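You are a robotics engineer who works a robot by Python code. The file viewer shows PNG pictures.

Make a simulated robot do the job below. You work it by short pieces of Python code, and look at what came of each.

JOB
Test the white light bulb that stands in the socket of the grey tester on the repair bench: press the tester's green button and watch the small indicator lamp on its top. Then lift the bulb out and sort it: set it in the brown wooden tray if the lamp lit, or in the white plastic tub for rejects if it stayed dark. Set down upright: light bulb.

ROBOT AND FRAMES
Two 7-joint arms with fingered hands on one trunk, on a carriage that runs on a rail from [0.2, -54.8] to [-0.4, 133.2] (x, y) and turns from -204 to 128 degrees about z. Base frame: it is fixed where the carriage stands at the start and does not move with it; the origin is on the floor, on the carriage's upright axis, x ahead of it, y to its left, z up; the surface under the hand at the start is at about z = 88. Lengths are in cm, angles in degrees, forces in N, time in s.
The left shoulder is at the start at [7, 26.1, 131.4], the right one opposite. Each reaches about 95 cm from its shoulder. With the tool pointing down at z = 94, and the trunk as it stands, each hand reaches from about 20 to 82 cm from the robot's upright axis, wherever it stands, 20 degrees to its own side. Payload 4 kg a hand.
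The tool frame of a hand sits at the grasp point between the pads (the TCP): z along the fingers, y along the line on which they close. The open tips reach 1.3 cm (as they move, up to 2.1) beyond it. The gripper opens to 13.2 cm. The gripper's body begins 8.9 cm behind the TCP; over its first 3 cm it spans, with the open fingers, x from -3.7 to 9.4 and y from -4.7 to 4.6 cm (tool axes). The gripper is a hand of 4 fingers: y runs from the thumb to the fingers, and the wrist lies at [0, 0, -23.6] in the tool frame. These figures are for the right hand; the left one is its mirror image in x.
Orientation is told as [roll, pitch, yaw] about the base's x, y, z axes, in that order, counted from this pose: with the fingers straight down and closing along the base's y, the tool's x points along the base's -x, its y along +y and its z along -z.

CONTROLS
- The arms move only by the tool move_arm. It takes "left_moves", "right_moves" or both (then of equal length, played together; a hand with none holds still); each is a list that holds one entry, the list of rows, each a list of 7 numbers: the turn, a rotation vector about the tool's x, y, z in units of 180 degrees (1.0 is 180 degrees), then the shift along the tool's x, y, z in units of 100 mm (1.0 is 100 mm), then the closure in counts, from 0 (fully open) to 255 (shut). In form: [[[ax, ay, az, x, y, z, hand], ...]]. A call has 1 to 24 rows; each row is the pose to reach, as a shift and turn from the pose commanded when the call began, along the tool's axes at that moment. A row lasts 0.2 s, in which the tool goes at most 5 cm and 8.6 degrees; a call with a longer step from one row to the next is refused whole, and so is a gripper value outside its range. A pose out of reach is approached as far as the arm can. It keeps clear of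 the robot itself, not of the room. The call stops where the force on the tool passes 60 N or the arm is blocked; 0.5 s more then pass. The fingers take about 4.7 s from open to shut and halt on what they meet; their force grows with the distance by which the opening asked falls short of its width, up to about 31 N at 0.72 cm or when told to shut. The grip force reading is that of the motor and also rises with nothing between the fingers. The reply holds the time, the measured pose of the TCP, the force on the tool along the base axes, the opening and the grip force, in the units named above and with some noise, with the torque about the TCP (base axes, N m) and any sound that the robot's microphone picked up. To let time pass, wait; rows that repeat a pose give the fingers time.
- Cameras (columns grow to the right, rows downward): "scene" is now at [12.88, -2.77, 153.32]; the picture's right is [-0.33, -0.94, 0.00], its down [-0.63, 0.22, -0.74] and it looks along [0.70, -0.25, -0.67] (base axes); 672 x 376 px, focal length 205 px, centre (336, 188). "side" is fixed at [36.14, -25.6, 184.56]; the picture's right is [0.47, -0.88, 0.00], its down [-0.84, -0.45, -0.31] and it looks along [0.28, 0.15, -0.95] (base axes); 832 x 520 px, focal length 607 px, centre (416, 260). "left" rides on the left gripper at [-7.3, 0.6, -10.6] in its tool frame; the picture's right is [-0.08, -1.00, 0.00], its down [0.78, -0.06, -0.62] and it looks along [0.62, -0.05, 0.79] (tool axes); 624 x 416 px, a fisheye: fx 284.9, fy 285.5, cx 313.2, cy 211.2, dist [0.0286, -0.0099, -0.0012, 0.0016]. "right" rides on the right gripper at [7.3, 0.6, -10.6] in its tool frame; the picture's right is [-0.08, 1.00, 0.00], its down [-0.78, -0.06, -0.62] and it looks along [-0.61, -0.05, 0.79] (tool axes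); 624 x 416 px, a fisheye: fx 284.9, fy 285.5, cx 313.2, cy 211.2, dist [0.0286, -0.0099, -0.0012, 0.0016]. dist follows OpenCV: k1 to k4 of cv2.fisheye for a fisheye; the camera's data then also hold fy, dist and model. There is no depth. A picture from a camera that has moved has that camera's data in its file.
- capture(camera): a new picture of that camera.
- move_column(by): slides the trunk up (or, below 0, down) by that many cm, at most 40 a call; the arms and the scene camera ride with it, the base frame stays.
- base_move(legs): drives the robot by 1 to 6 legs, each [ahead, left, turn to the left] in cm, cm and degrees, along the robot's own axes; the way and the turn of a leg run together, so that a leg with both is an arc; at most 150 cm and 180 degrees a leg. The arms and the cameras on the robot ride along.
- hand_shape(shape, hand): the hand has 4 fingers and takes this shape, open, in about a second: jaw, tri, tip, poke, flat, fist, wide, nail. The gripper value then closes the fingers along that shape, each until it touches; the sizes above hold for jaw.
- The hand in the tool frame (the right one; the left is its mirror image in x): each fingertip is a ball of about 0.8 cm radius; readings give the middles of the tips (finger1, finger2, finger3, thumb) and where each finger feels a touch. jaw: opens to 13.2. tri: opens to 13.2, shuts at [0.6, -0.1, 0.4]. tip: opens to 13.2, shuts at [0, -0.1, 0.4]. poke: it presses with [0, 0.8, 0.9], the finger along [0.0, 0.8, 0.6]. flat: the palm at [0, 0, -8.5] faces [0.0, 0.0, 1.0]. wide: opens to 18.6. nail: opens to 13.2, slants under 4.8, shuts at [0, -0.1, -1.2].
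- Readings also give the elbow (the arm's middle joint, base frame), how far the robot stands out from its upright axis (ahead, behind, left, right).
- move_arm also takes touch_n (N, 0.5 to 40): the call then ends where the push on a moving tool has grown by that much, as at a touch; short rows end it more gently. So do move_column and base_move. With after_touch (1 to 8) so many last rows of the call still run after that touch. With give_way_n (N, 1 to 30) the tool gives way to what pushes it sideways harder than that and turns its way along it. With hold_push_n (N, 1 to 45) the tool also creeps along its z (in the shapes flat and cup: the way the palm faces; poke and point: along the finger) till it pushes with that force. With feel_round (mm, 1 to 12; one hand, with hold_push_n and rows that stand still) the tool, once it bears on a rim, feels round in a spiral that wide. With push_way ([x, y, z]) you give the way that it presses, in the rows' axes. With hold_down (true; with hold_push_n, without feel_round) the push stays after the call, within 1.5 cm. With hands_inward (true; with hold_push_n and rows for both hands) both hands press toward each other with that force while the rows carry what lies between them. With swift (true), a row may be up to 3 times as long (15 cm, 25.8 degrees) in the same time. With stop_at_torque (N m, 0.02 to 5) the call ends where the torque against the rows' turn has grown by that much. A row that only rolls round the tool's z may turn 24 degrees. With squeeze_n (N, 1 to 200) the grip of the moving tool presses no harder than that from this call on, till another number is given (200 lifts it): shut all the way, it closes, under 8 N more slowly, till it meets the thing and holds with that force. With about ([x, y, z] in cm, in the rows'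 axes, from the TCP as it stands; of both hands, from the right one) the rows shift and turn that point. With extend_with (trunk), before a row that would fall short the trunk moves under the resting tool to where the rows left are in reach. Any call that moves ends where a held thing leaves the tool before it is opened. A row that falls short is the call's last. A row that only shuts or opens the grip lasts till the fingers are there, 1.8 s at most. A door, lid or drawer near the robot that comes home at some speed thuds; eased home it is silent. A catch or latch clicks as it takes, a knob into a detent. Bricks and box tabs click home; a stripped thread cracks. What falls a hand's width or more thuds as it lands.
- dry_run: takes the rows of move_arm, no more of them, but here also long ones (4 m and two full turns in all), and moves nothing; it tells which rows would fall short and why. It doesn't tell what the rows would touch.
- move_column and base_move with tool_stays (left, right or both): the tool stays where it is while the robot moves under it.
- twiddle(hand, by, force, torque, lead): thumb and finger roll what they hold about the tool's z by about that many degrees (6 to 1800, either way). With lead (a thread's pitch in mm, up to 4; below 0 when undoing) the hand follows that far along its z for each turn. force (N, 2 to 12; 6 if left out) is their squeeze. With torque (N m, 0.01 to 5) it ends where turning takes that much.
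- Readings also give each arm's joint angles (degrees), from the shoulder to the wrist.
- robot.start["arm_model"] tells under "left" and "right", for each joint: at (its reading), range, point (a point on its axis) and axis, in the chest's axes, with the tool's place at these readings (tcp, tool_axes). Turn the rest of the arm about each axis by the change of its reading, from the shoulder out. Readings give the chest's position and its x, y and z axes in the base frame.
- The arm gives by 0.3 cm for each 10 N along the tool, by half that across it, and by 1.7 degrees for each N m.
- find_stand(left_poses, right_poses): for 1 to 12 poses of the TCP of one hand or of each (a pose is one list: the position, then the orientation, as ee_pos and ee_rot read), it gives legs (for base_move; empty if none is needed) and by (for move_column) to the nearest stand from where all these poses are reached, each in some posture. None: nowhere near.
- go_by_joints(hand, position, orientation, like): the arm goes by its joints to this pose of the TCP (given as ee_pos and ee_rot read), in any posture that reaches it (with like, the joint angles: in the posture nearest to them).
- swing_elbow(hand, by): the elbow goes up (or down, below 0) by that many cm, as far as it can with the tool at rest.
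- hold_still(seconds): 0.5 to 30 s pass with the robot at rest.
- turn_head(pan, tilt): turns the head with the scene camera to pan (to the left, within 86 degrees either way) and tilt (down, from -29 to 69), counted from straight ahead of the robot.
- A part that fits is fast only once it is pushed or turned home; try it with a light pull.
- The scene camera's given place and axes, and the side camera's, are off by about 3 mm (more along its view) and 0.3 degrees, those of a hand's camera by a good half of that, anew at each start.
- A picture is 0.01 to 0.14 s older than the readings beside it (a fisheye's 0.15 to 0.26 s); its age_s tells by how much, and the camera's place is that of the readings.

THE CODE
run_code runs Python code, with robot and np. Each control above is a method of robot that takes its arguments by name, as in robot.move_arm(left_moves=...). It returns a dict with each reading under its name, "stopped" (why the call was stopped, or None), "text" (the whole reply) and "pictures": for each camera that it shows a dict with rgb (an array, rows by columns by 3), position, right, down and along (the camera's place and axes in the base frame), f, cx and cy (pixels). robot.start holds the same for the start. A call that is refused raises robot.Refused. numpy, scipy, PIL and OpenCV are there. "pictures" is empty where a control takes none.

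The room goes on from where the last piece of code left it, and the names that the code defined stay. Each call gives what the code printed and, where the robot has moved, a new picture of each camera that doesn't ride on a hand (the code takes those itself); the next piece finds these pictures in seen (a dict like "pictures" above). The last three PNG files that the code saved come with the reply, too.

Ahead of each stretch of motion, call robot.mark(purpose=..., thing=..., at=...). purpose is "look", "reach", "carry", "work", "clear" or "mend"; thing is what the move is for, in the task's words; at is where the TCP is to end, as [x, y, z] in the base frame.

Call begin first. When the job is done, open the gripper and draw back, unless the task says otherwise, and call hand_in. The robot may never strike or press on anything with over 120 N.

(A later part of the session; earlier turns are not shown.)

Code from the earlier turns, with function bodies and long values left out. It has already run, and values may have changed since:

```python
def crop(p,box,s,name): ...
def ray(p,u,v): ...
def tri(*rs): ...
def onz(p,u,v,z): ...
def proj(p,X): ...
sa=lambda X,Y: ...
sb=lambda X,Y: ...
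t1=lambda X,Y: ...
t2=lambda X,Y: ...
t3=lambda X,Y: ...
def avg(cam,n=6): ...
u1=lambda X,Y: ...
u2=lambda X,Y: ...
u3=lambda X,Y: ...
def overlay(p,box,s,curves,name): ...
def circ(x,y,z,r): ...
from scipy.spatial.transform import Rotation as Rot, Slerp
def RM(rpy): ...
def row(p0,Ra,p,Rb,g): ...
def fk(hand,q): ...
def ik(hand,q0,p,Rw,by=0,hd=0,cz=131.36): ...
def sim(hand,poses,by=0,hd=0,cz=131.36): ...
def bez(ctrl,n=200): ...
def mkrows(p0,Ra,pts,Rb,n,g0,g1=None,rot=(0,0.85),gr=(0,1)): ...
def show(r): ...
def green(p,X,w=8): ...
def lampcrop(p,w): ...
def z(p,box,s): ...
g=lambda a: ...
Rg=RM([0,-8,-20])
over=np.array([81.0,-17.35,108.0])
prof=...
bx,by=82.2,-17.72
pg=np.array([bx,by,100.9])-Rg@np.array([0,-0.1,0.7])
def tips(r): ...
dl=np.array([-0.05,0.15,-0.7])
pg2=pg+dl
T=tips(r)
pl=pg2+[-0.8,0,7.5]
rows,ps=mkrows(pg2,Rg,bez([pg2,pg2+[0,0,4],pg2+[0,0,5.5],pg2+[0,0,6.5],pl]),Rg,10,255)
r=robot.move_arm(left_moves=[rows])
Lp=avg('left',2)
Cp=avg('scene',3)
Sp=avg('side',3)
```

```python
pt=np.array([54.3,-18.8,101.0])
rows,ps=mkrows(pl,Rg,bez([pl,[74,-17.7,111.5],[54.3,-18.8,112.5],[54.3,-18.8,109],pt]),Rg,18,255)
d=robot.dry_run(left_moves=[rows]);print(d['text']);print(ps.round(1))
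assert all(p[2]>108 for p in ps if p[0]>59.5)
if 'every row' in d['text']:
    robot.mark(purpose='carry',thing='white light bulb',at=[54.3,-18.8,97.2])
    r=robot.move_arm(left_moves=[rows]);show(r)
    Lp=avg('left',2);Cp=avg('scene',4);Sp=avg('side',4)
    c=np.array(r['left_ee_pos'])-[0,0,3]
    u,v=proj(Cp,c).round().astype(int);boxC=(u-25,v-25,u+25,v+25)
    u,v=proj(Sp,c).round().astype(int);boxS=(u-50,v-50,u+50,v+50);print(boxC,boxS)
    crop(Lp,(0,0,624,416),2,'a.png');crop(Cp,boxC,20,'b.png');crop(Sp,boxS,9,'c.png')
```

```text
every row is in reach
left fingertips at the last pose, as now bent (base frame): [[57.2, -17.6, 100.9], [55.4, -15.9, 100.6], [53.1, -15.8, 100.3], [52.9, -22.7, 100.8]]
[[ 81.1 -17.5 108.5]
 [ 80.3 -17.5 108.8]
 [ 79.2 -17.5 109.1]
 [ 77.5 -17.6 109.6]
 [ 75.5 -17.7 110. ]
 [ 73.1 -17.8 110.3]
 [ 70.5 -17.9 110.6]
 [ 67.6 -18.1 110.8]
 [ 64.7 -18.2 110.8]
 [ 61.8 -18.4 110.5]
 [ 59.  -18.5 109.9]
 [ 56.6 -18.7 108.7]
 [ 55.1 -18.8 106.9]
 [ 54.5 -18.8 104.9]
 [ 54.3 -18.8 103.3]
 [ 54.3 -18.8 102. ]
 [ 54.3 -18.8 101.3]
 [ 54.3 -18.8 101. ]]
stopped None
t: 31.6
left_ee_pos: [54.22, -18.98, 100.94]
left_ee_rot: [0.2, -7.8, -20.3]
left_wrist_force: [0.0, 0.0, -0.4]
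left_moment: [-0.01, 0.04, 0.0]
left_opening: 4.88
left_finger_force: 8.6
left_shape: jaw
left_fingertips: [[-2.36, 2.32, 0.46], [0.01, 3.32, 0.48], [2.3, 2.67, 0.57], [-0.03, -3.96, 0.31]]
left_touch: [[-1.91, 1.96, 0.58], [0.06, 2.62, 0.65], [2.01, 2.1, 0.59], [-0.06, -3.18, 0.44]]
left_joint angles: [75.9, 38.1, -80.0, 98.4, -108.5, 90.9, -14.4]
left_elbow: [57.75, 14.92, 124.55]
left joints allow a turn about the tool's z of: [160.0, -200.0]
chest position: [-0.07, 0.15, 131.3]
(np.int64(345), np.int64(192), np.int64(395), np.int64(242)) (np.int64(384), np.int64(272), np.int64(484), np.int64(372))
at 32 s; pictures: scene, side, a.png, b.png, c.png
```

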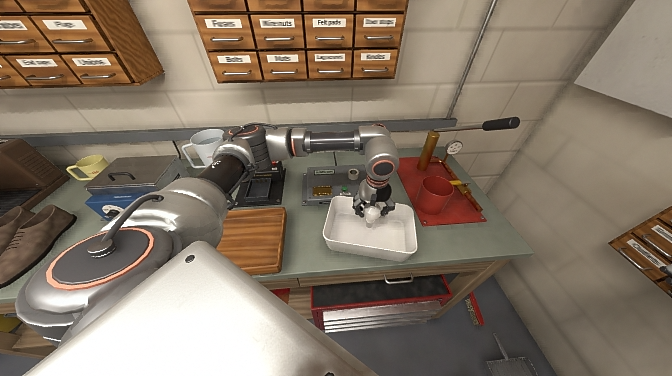

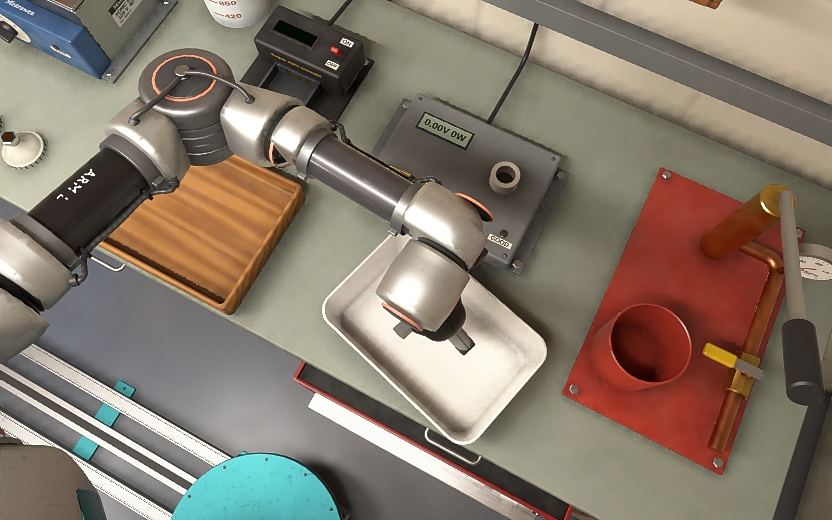

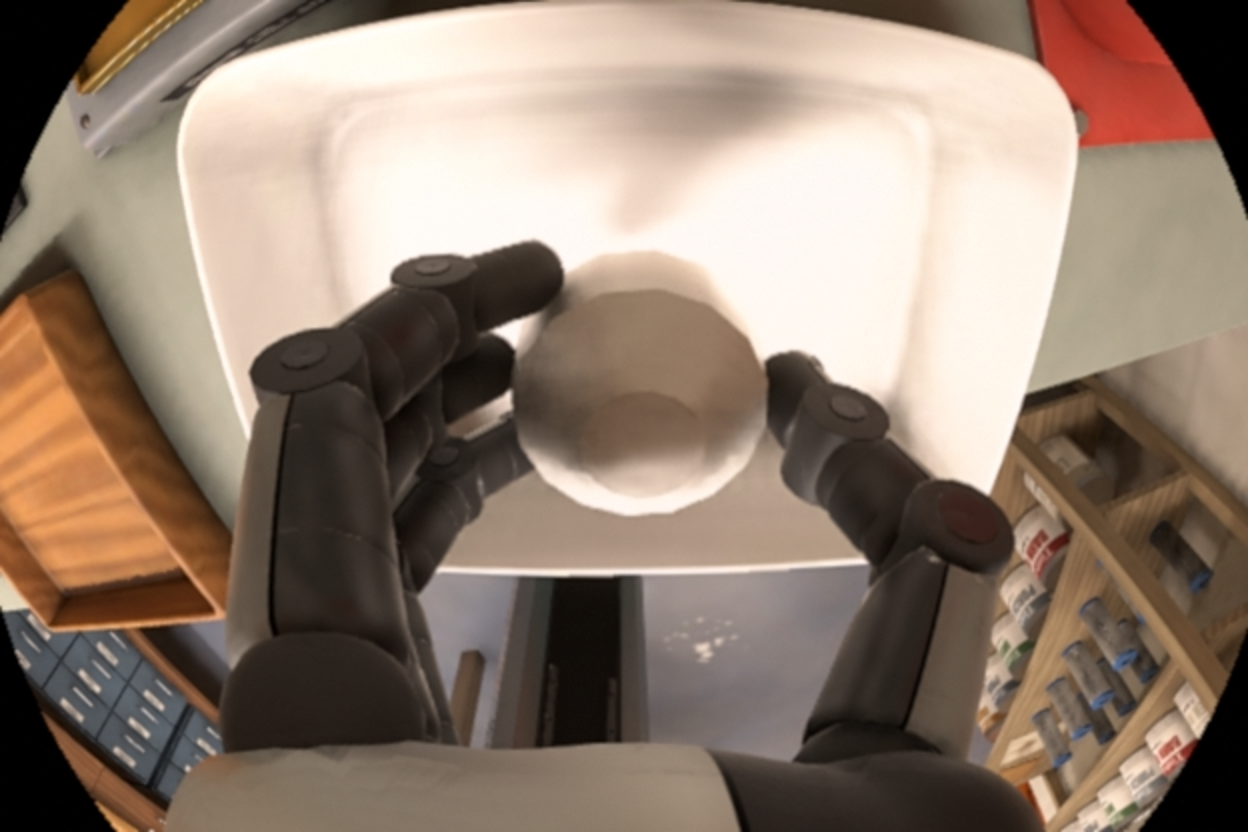

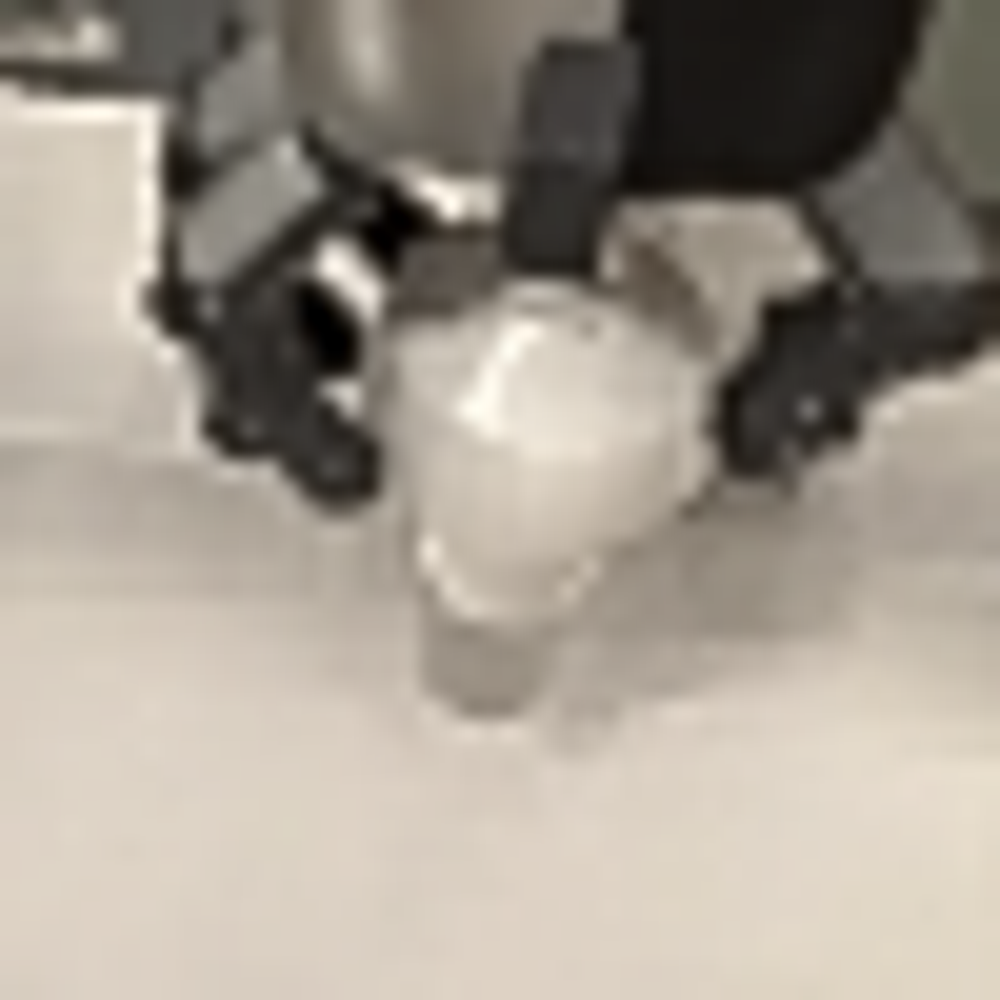

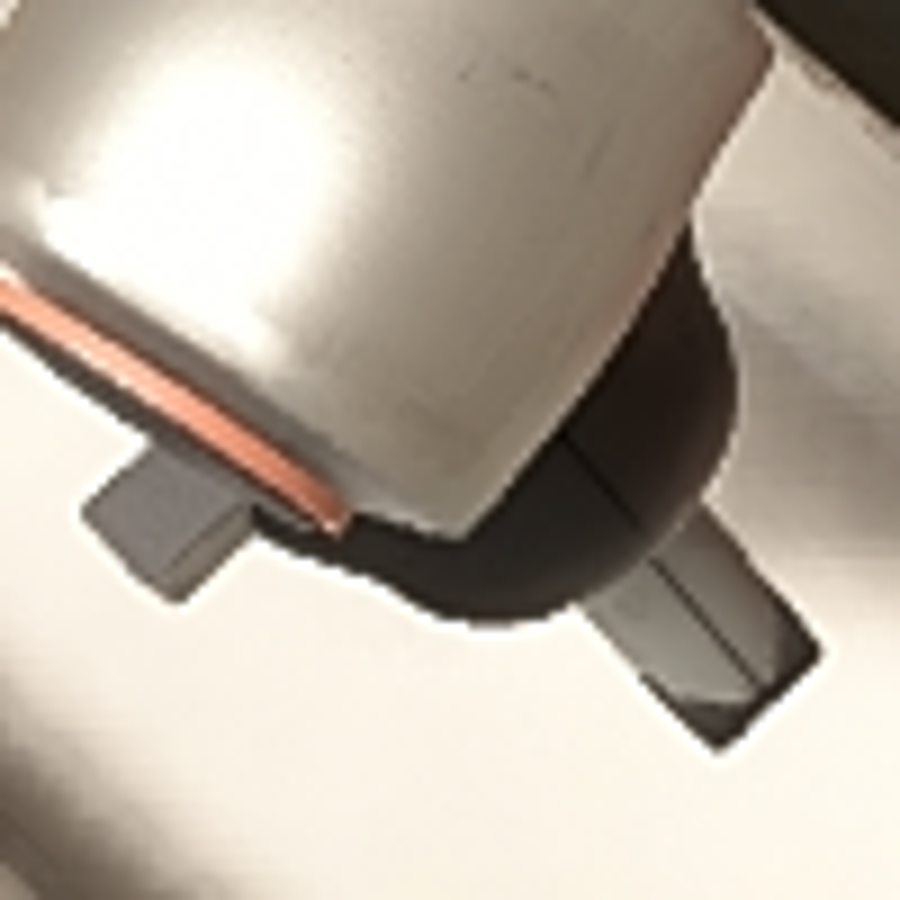

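```python
pgm=np.array([81.97,-17.65,101.09]);Rgm=RM([0.1,-8.3,-19.8])
topT=Rgm.T@(np.array([bx-0.08,by+0.03,103.6])-pgm)+[0,-0.38,0];botT=Rgm.T@(np.array([bx-0.08,by+0.03,92.3])-pgm)
pm=np.array(r['left_ee_pos']);Rm=RM(r['left_ee_rot'])
top=pm+Rm@topT;bot=pm+Rm@botT;print(top,bot)
def outl(top,bot):
    return [circ(*(bot+(top-bot)*(z_-92.3)/11.3),r_) for z_,r_ in [(103.6,1.2),(102.2,2.7),(100.1,3.0),(95.6,1.3),(92.3,1.3)]]
overlay(Cp,boxC,20,outl(top,bot),'a.png')
overlay(Lp,(220,100,420,280),5,outl(top,bot),'b.png')
Rp=avg('right',2);u,v=proj(Rp,(top+bot)/2);print(u,v)
overlay(Rp,(0,0,624,416),2,outl(top,bot),'c.png')
```

```text
[ 54.25702408 -19.38939084 103.44725949] [ 54.3029734  -18.98041719  92.1490208 ]
630.4297619118367 127.53113282179925
at 32 s; pictures: a.png, b.png, c.png
```

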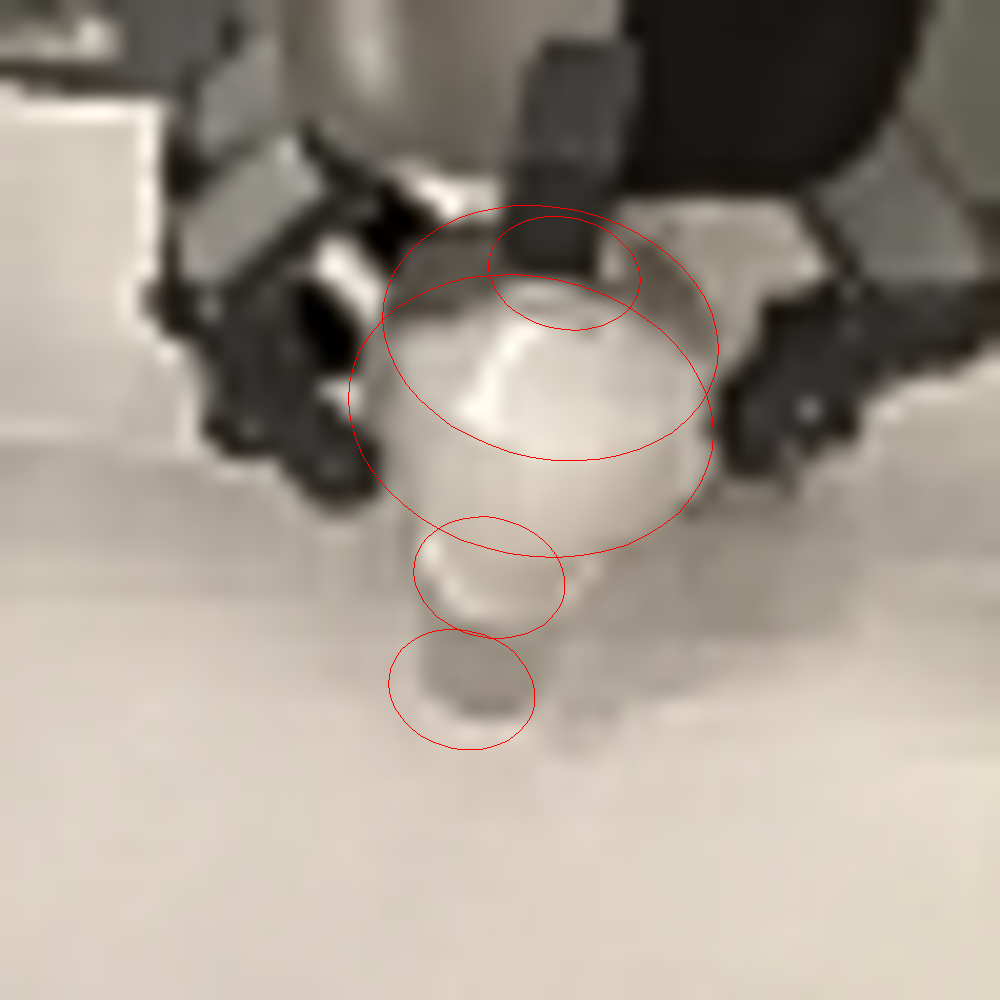

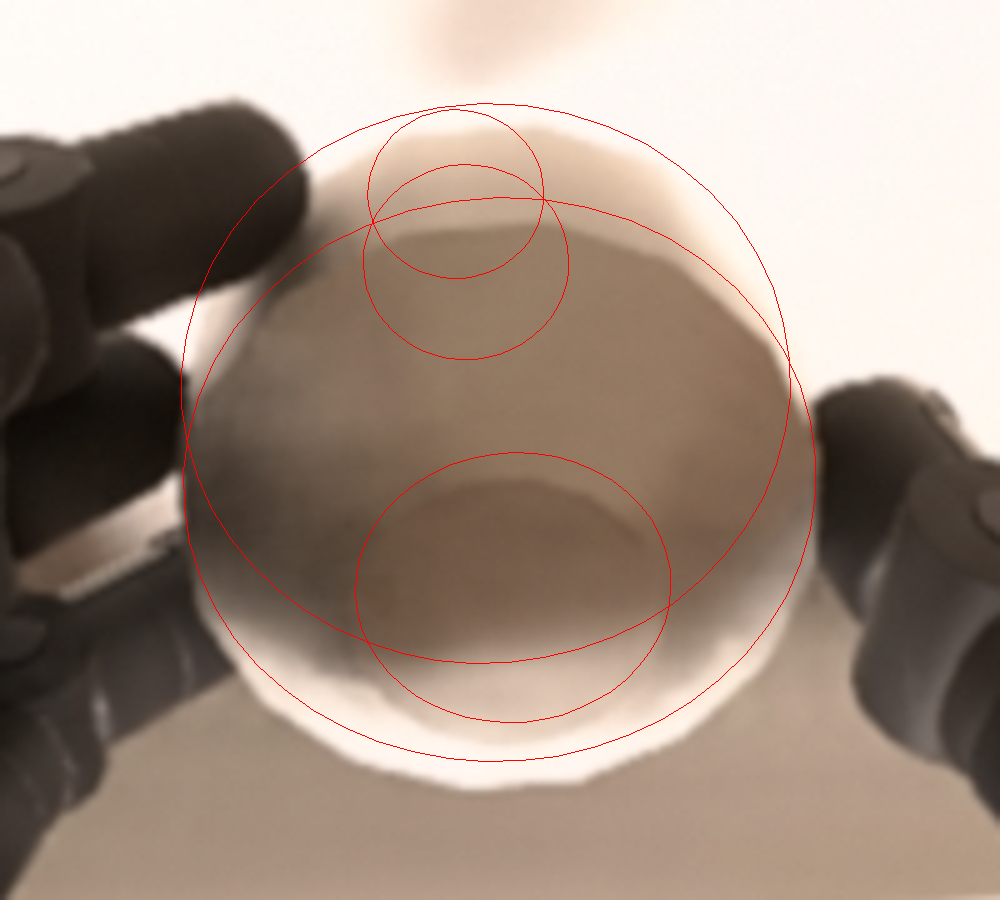

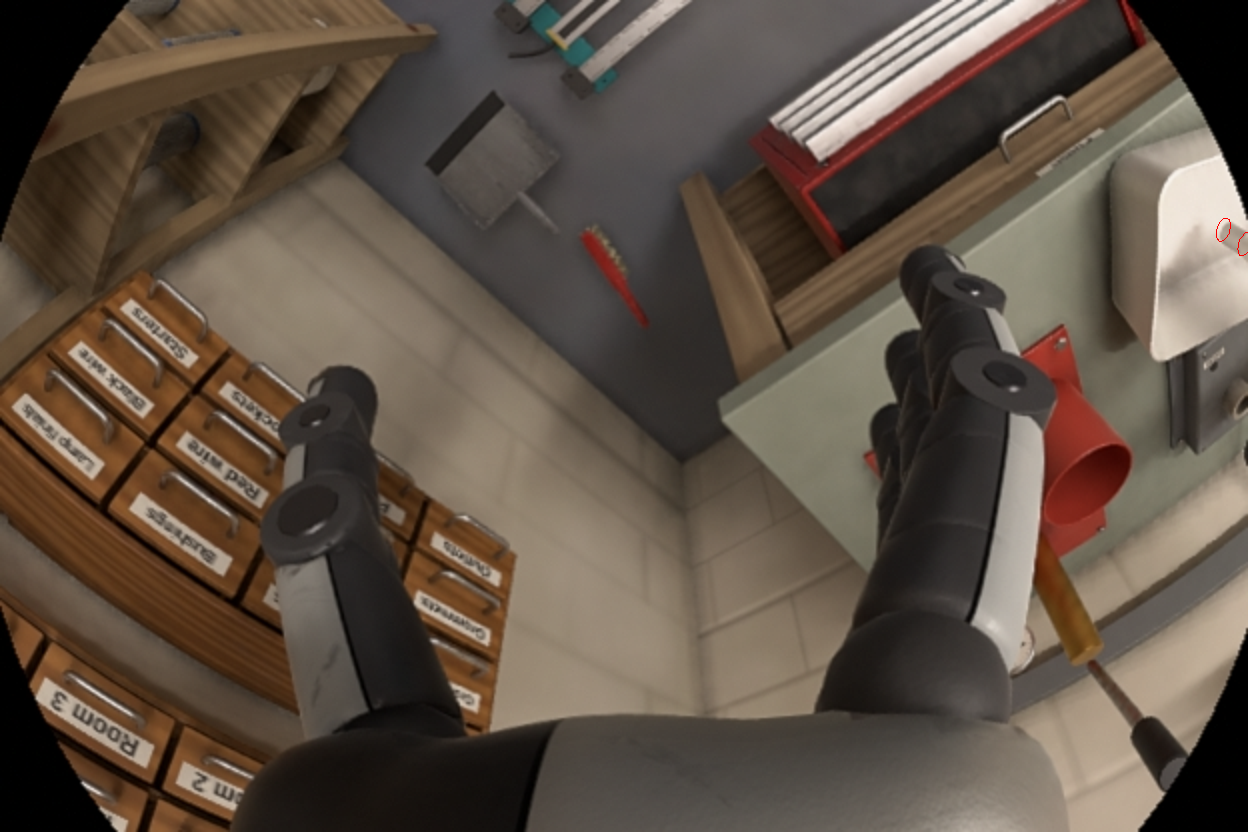

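```python
Rs=Rot.from_euler('x',-1.1,degrees=True).as_matrix()@Rg
sl=Slerp([0,1],Rot.from_matrix([Rg,Rs]))
ds=[0.3,0.75,1.25,1.75,2.25,2.7,3.05,3.3]+[3.3+0.12*i for i in range(1,17)]
rows=[row(pt,Rg,pt-[0,0,d],sl(min(1,d/2.7)).as_matrix(),255) for d in ds]
robot.mark(purpose='carry',thing='white light bulb',at=[54.3,-18.8,96.8])
r=robot.move_arm(left_moves=[rows],touch_n=2.0);show(r)
Lp=avg('left',2);Cp=avg('scene',4);Rp=avg('right',3)
pm=np.array(r['left_ee_pos']);Rm=RM(r['left_ee_rot']);top=pm+Rm@topT;bot=pm+Rm@botT;print(top,bot)
boxC=(343,198,393,248)
overlay(Cp,boxC,20,outl(top,bot),'a.png');overlay(Lp,(220,90,420,280),5,outl(top,bot),'b.png');crop(Rp,(550,60,624,180),8,'c.png')
```

```text
stopped stopped in row 18 (left hand): the force on the tool changed by as much as was asked; the commanded pose now lies on the row's line, as far along as the tool got
t: 35.8
left_ee_pos: [54.18, -18.96, 96.75]
left_ee_rot: [-0.8, -8.3, -20.1]
left_wrist_force: [0.1, -0.5, 0.3]
left_moment: [0.05, 0.02, 0.01]
left_opening: 4.88
left_finger_force: 9.0
left_shape: jaw
left_fingertips: [[-2.36, 2.32, 0.46], [0.01, 3.32, 0.48], [2.3, 2.67, 0.57], [-0.03, -3.96, 0.31]]
left_touch: [[-1.86, 1.8, 0.53], [0.07, 2.67, 0.64], [1.96, 2.11, 0.64], [-0.11, -3.28, 0.42]]
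left_joint angles: [72.1, 38.3, -81.4, 97.4, -111.9, 86.2, -14.6]
left_elbow: [57.61, 14.83, 122.28]
left joints allow a turn about the tool's z of: [160.0, -210.0]
chest position: [-0.07, 0.16, 131.3]
stopped in row 18 (left hand): the force on the tool changed by as much as was asked; the commanded pose now lies on the row's line, as far along as the tool got
[ 54.21184642 -19.32106256  99.2647448 ] [ 54.28259844 -19.1293728   87.96085975]
at 36 s; pictures: scene, side, a.png, b.png, c.png
```

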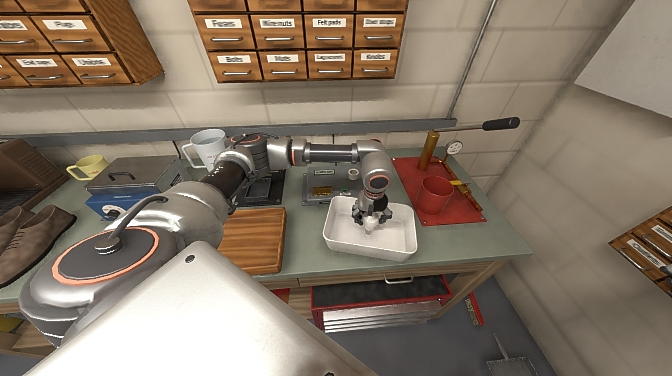

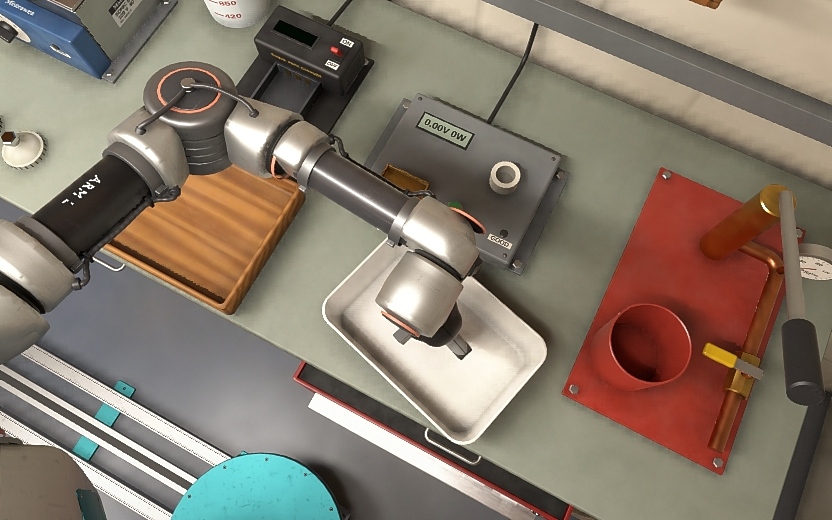

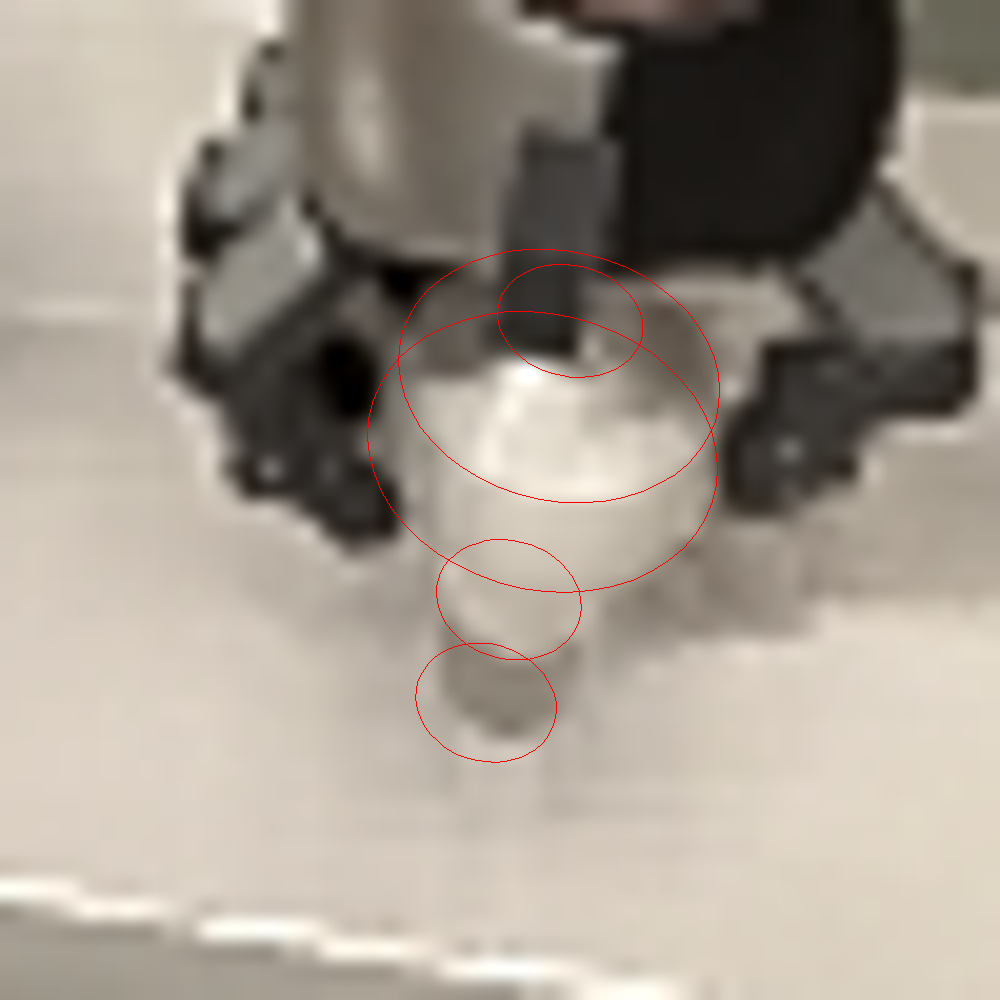

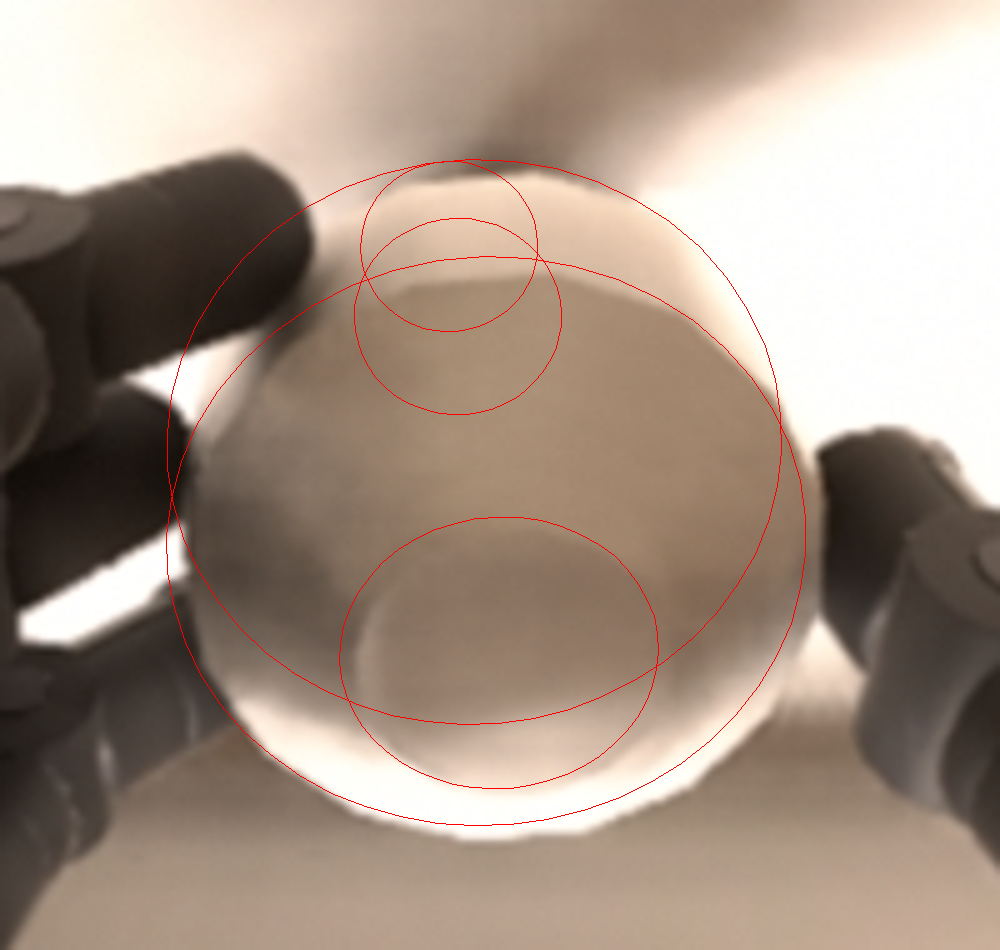

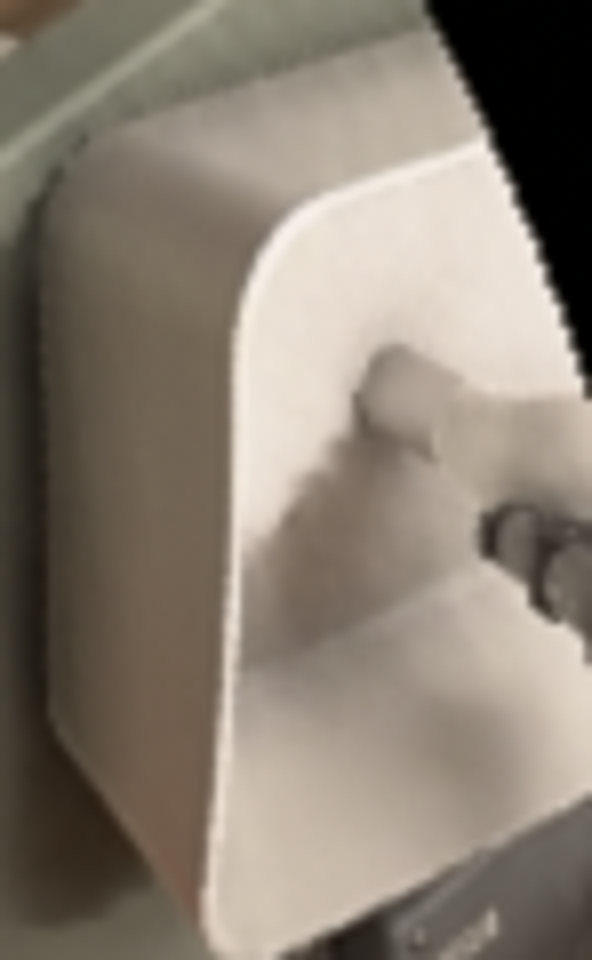

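```python
robot.mark(purpose='clear',thing='white light bulb',at=pm.round(1).tolist())
r=robot.move_arm(left_moves=[[[0,0,0,0,0,0,g_] for g_ in (156,148,140,130,118,104,90,78)]]);show(r)
Lp=avg('left',2);Cp=avg('scene',4);Rp=avg('right',3)
overlay(Cp,boxC,20,outl(top,bot),'a.png');overlay(Lp,(0,0,624,416),2,outl(top,bot),'b.png');crop(Rp,(550,60,624,180),8,'c.png')
```

```text
stopped None
t: 39.2
left_ee_pos: [54.19, -18.97, 96.74]
left_ee_rot: [-0.8, -8.3, -20.1]
left_wrist_force: [0.6, -0.1, 0.4]
left_mean force: [0.11, 0.04, 0.07]
left_moment: [-0.03, 0.0, 0.0]
left_opening: 9.01
left_finger_force: 0.1
left_shape: jaw
left_fingertips: [[-2.35, 5.43, 0.59], [-0.02, 5.31, 0.68], [2.35, 5.38, 0.55], [-0.05, -5.46, 0.38]]
left_joint angles: [72.1, 38.3, -81.4, 97.4, -111.9, 86.1, -14.6]
left_elbow: [57.65, 15.02, 122.28]
left joints allow a turn about the tool's z of: [160.0, -210.0]
chest position: [-0.07, 0.16, 131.3]
at 39 s; pictures: scene, side, a.png, b.png, c.png
```

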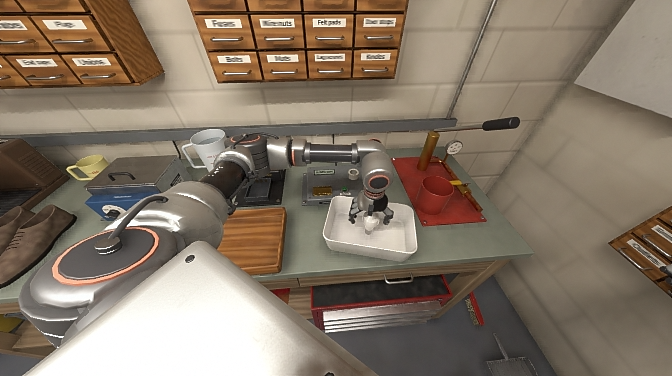

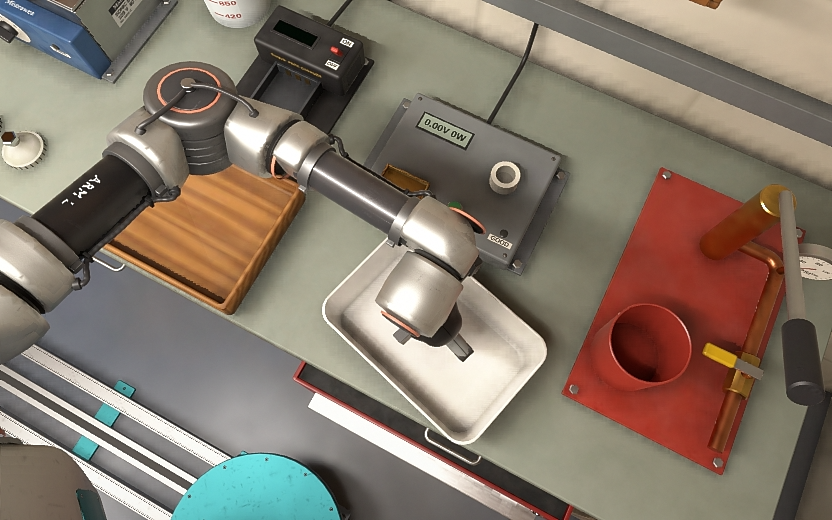

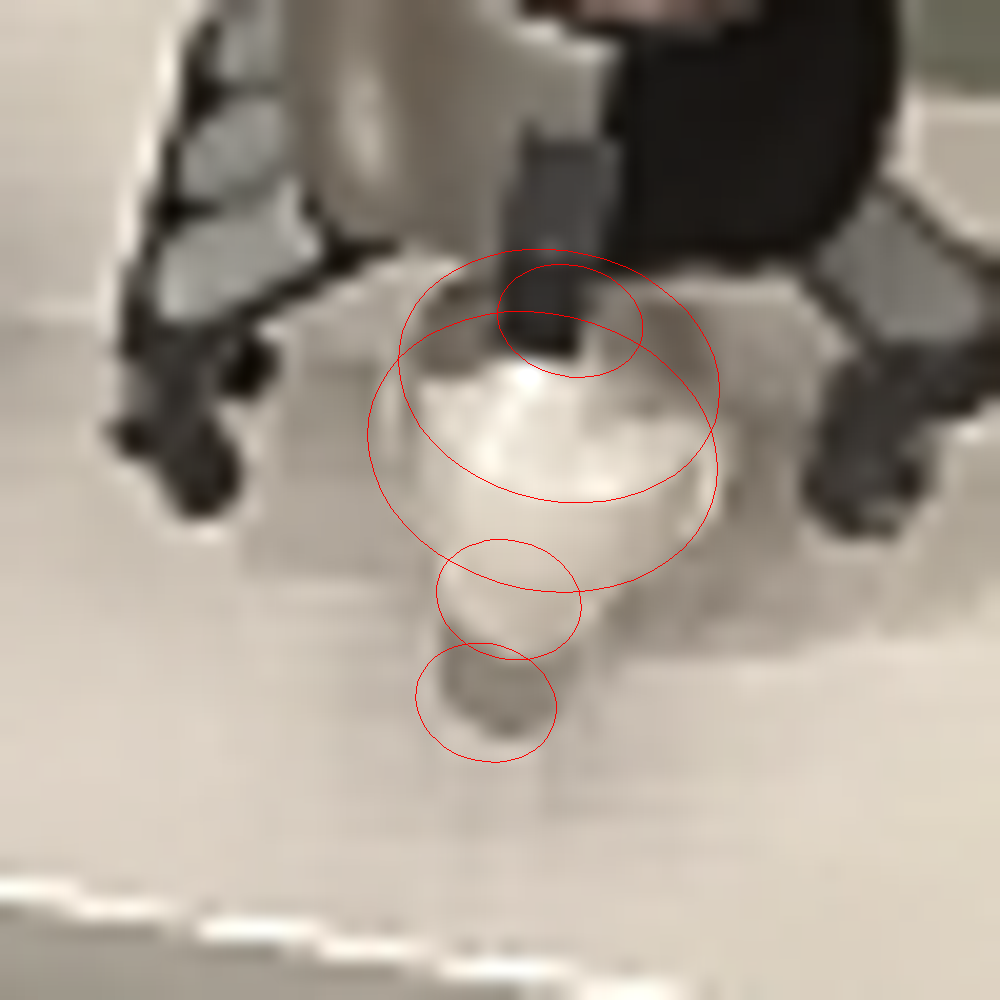

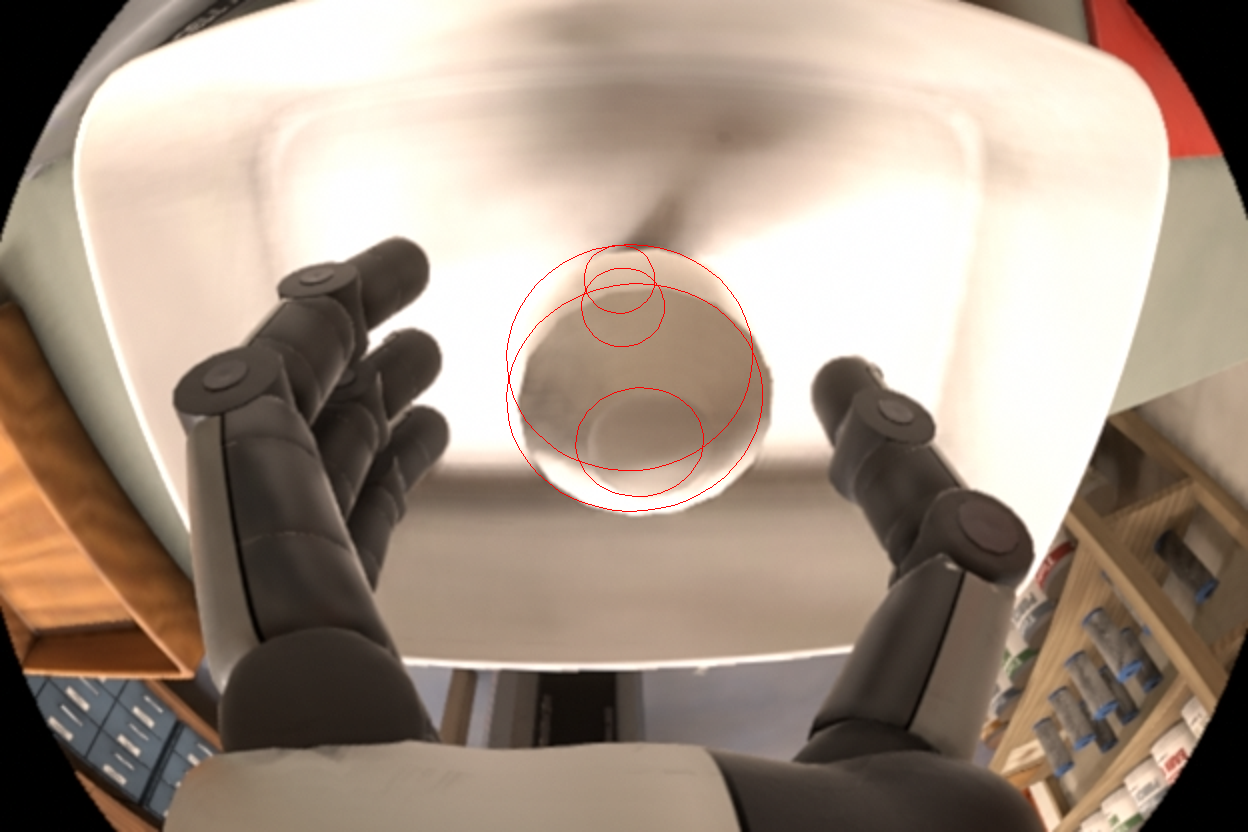

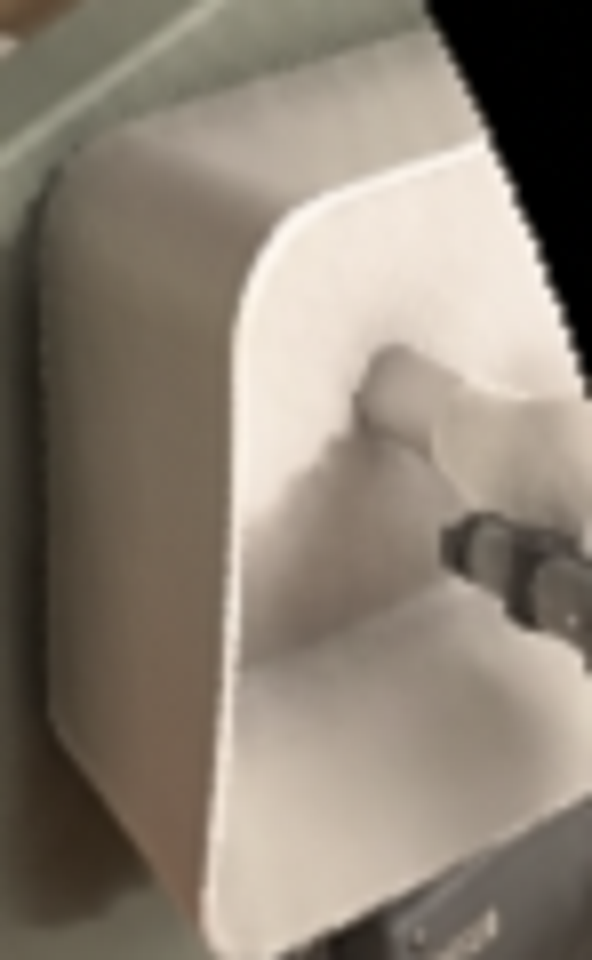

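```python
pm=np.array(r['left_ee_pos']);Rm=RM(r['left_ee_rot']);pe=np.array([54.0,-9.0,118.0])
rows,ps=mkrows(pm,Rm,bez([pm,pm+[0,0,9],pm+[0,0,17],pe]),Rm,13,72,0,gr=(0,0.7))
d=robot.dry_run(left_moves=[rows]);print(d['text'])
if 'every row' in d['text']:
    robot.mark(purpose='clear',thing='white light bulb',at=pe.tolist())
    r=robot.move_arm(left_moves=[rows]);show(r)
    Lp=avg('left',2);Cp=avg('scene',4);Sp=avg('side',3)
    cs=outl(np.array([54.15,-19.5,99.3]),np.array([54.15,-19.5,88.3]))
    crop(Cp,(315,185,425,270),9,'a.png');crop(Lp,(0,0,624,416),2,'b.png');overlay(Sp,(310,215,560,455),4,cs[:1]+cs[2:3],'c.png')
```

```text
every row is in reach
left fingertips at the last pose, as now bent (base frame): [[58.1, -4.7, 117.6], [55.9, -4.0, 117.3], [53.8, -3.1, 117.0], [52.2, -14.1, 117.7]]
stopped None
t: 42.2
left_ee_pos: [53.95, -8.83, 118.04]
left_ee_rot: [-0.9, -8.3, -20.1]
left_wrist_force: [0.2, -0.8, 0.0]
left_moment: [0.0, -0.03, 0.03]
left_opening: 13.13
left_finger_force: 0.1
left_shape: jaw
left_fingertips: [[-2.3, 7.39, 0.5], [0.01, 7.37, 0.51], [2.3, 7.36, 0.51], [-0.01, -7.58, 0.28]]
left_joint angles: [92.5, 53.0, -74.7, 111.3, -90.2, 102.4, -15.5]
left_elbow: [57.88, 23.83, 132.93]
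left joints allow a turn about the tool's z of: [150.0, -180.0]
chest position: [-0.07, 0.06, 131.04]
at 42 s; pictures: scene, side, a.png, b.png, c.png
```

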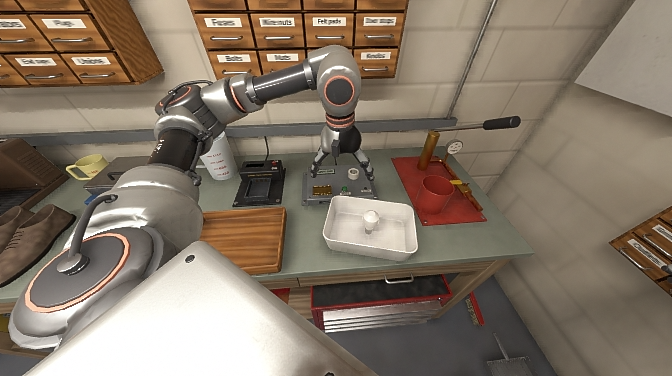

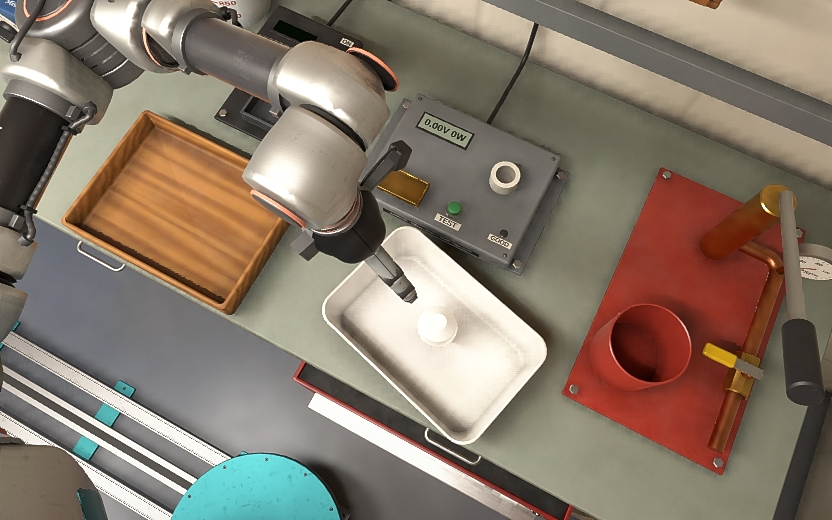

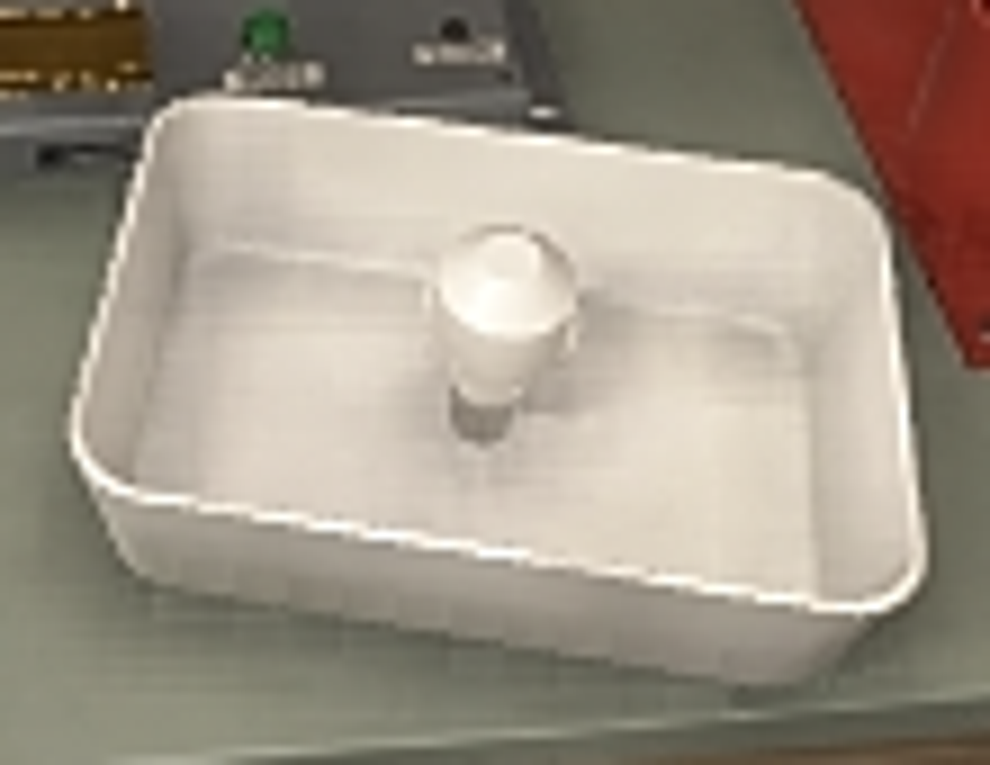

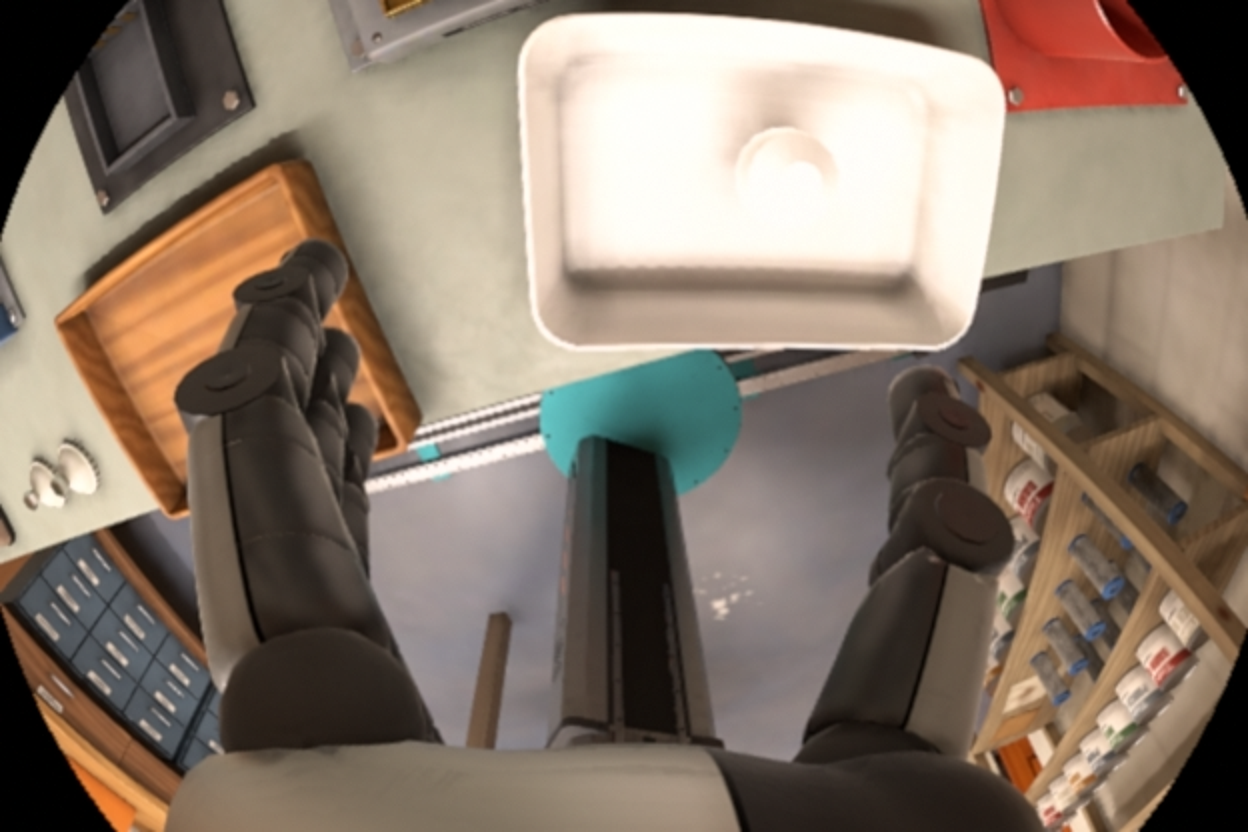

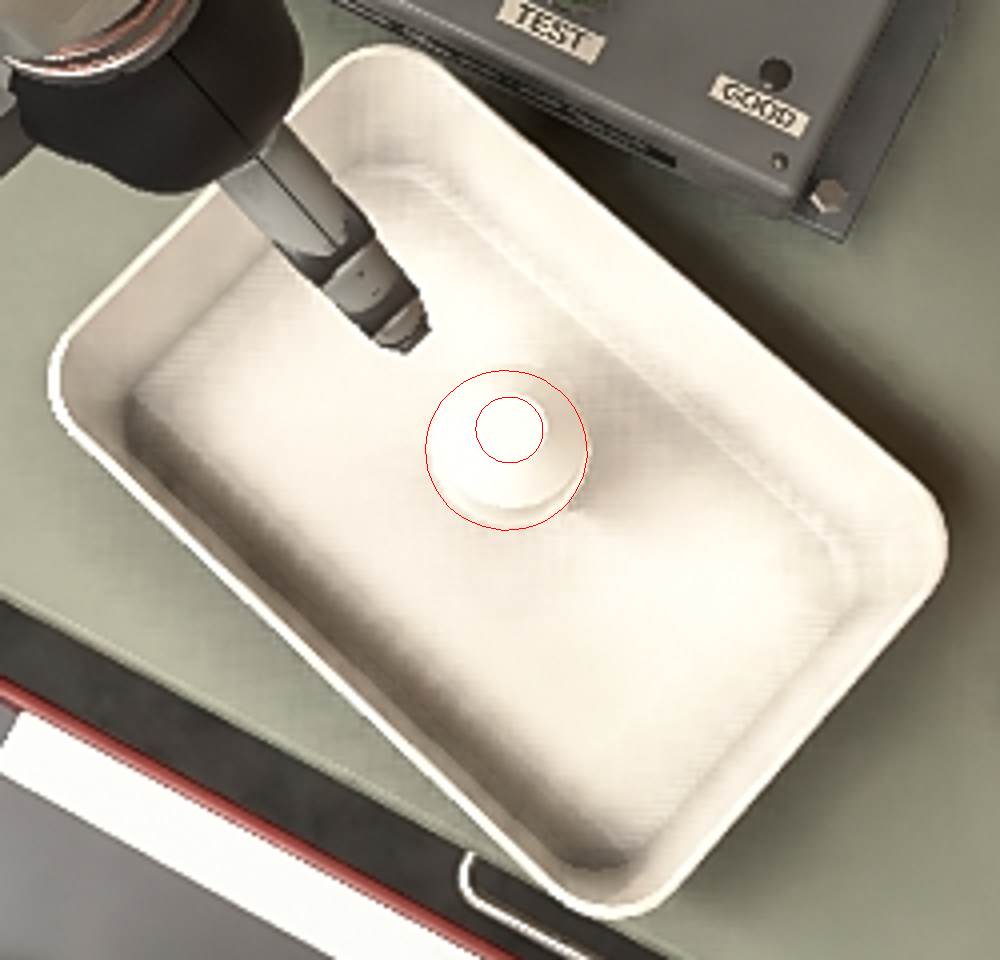

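Request:
hand_in()

```text
Handed in.
```

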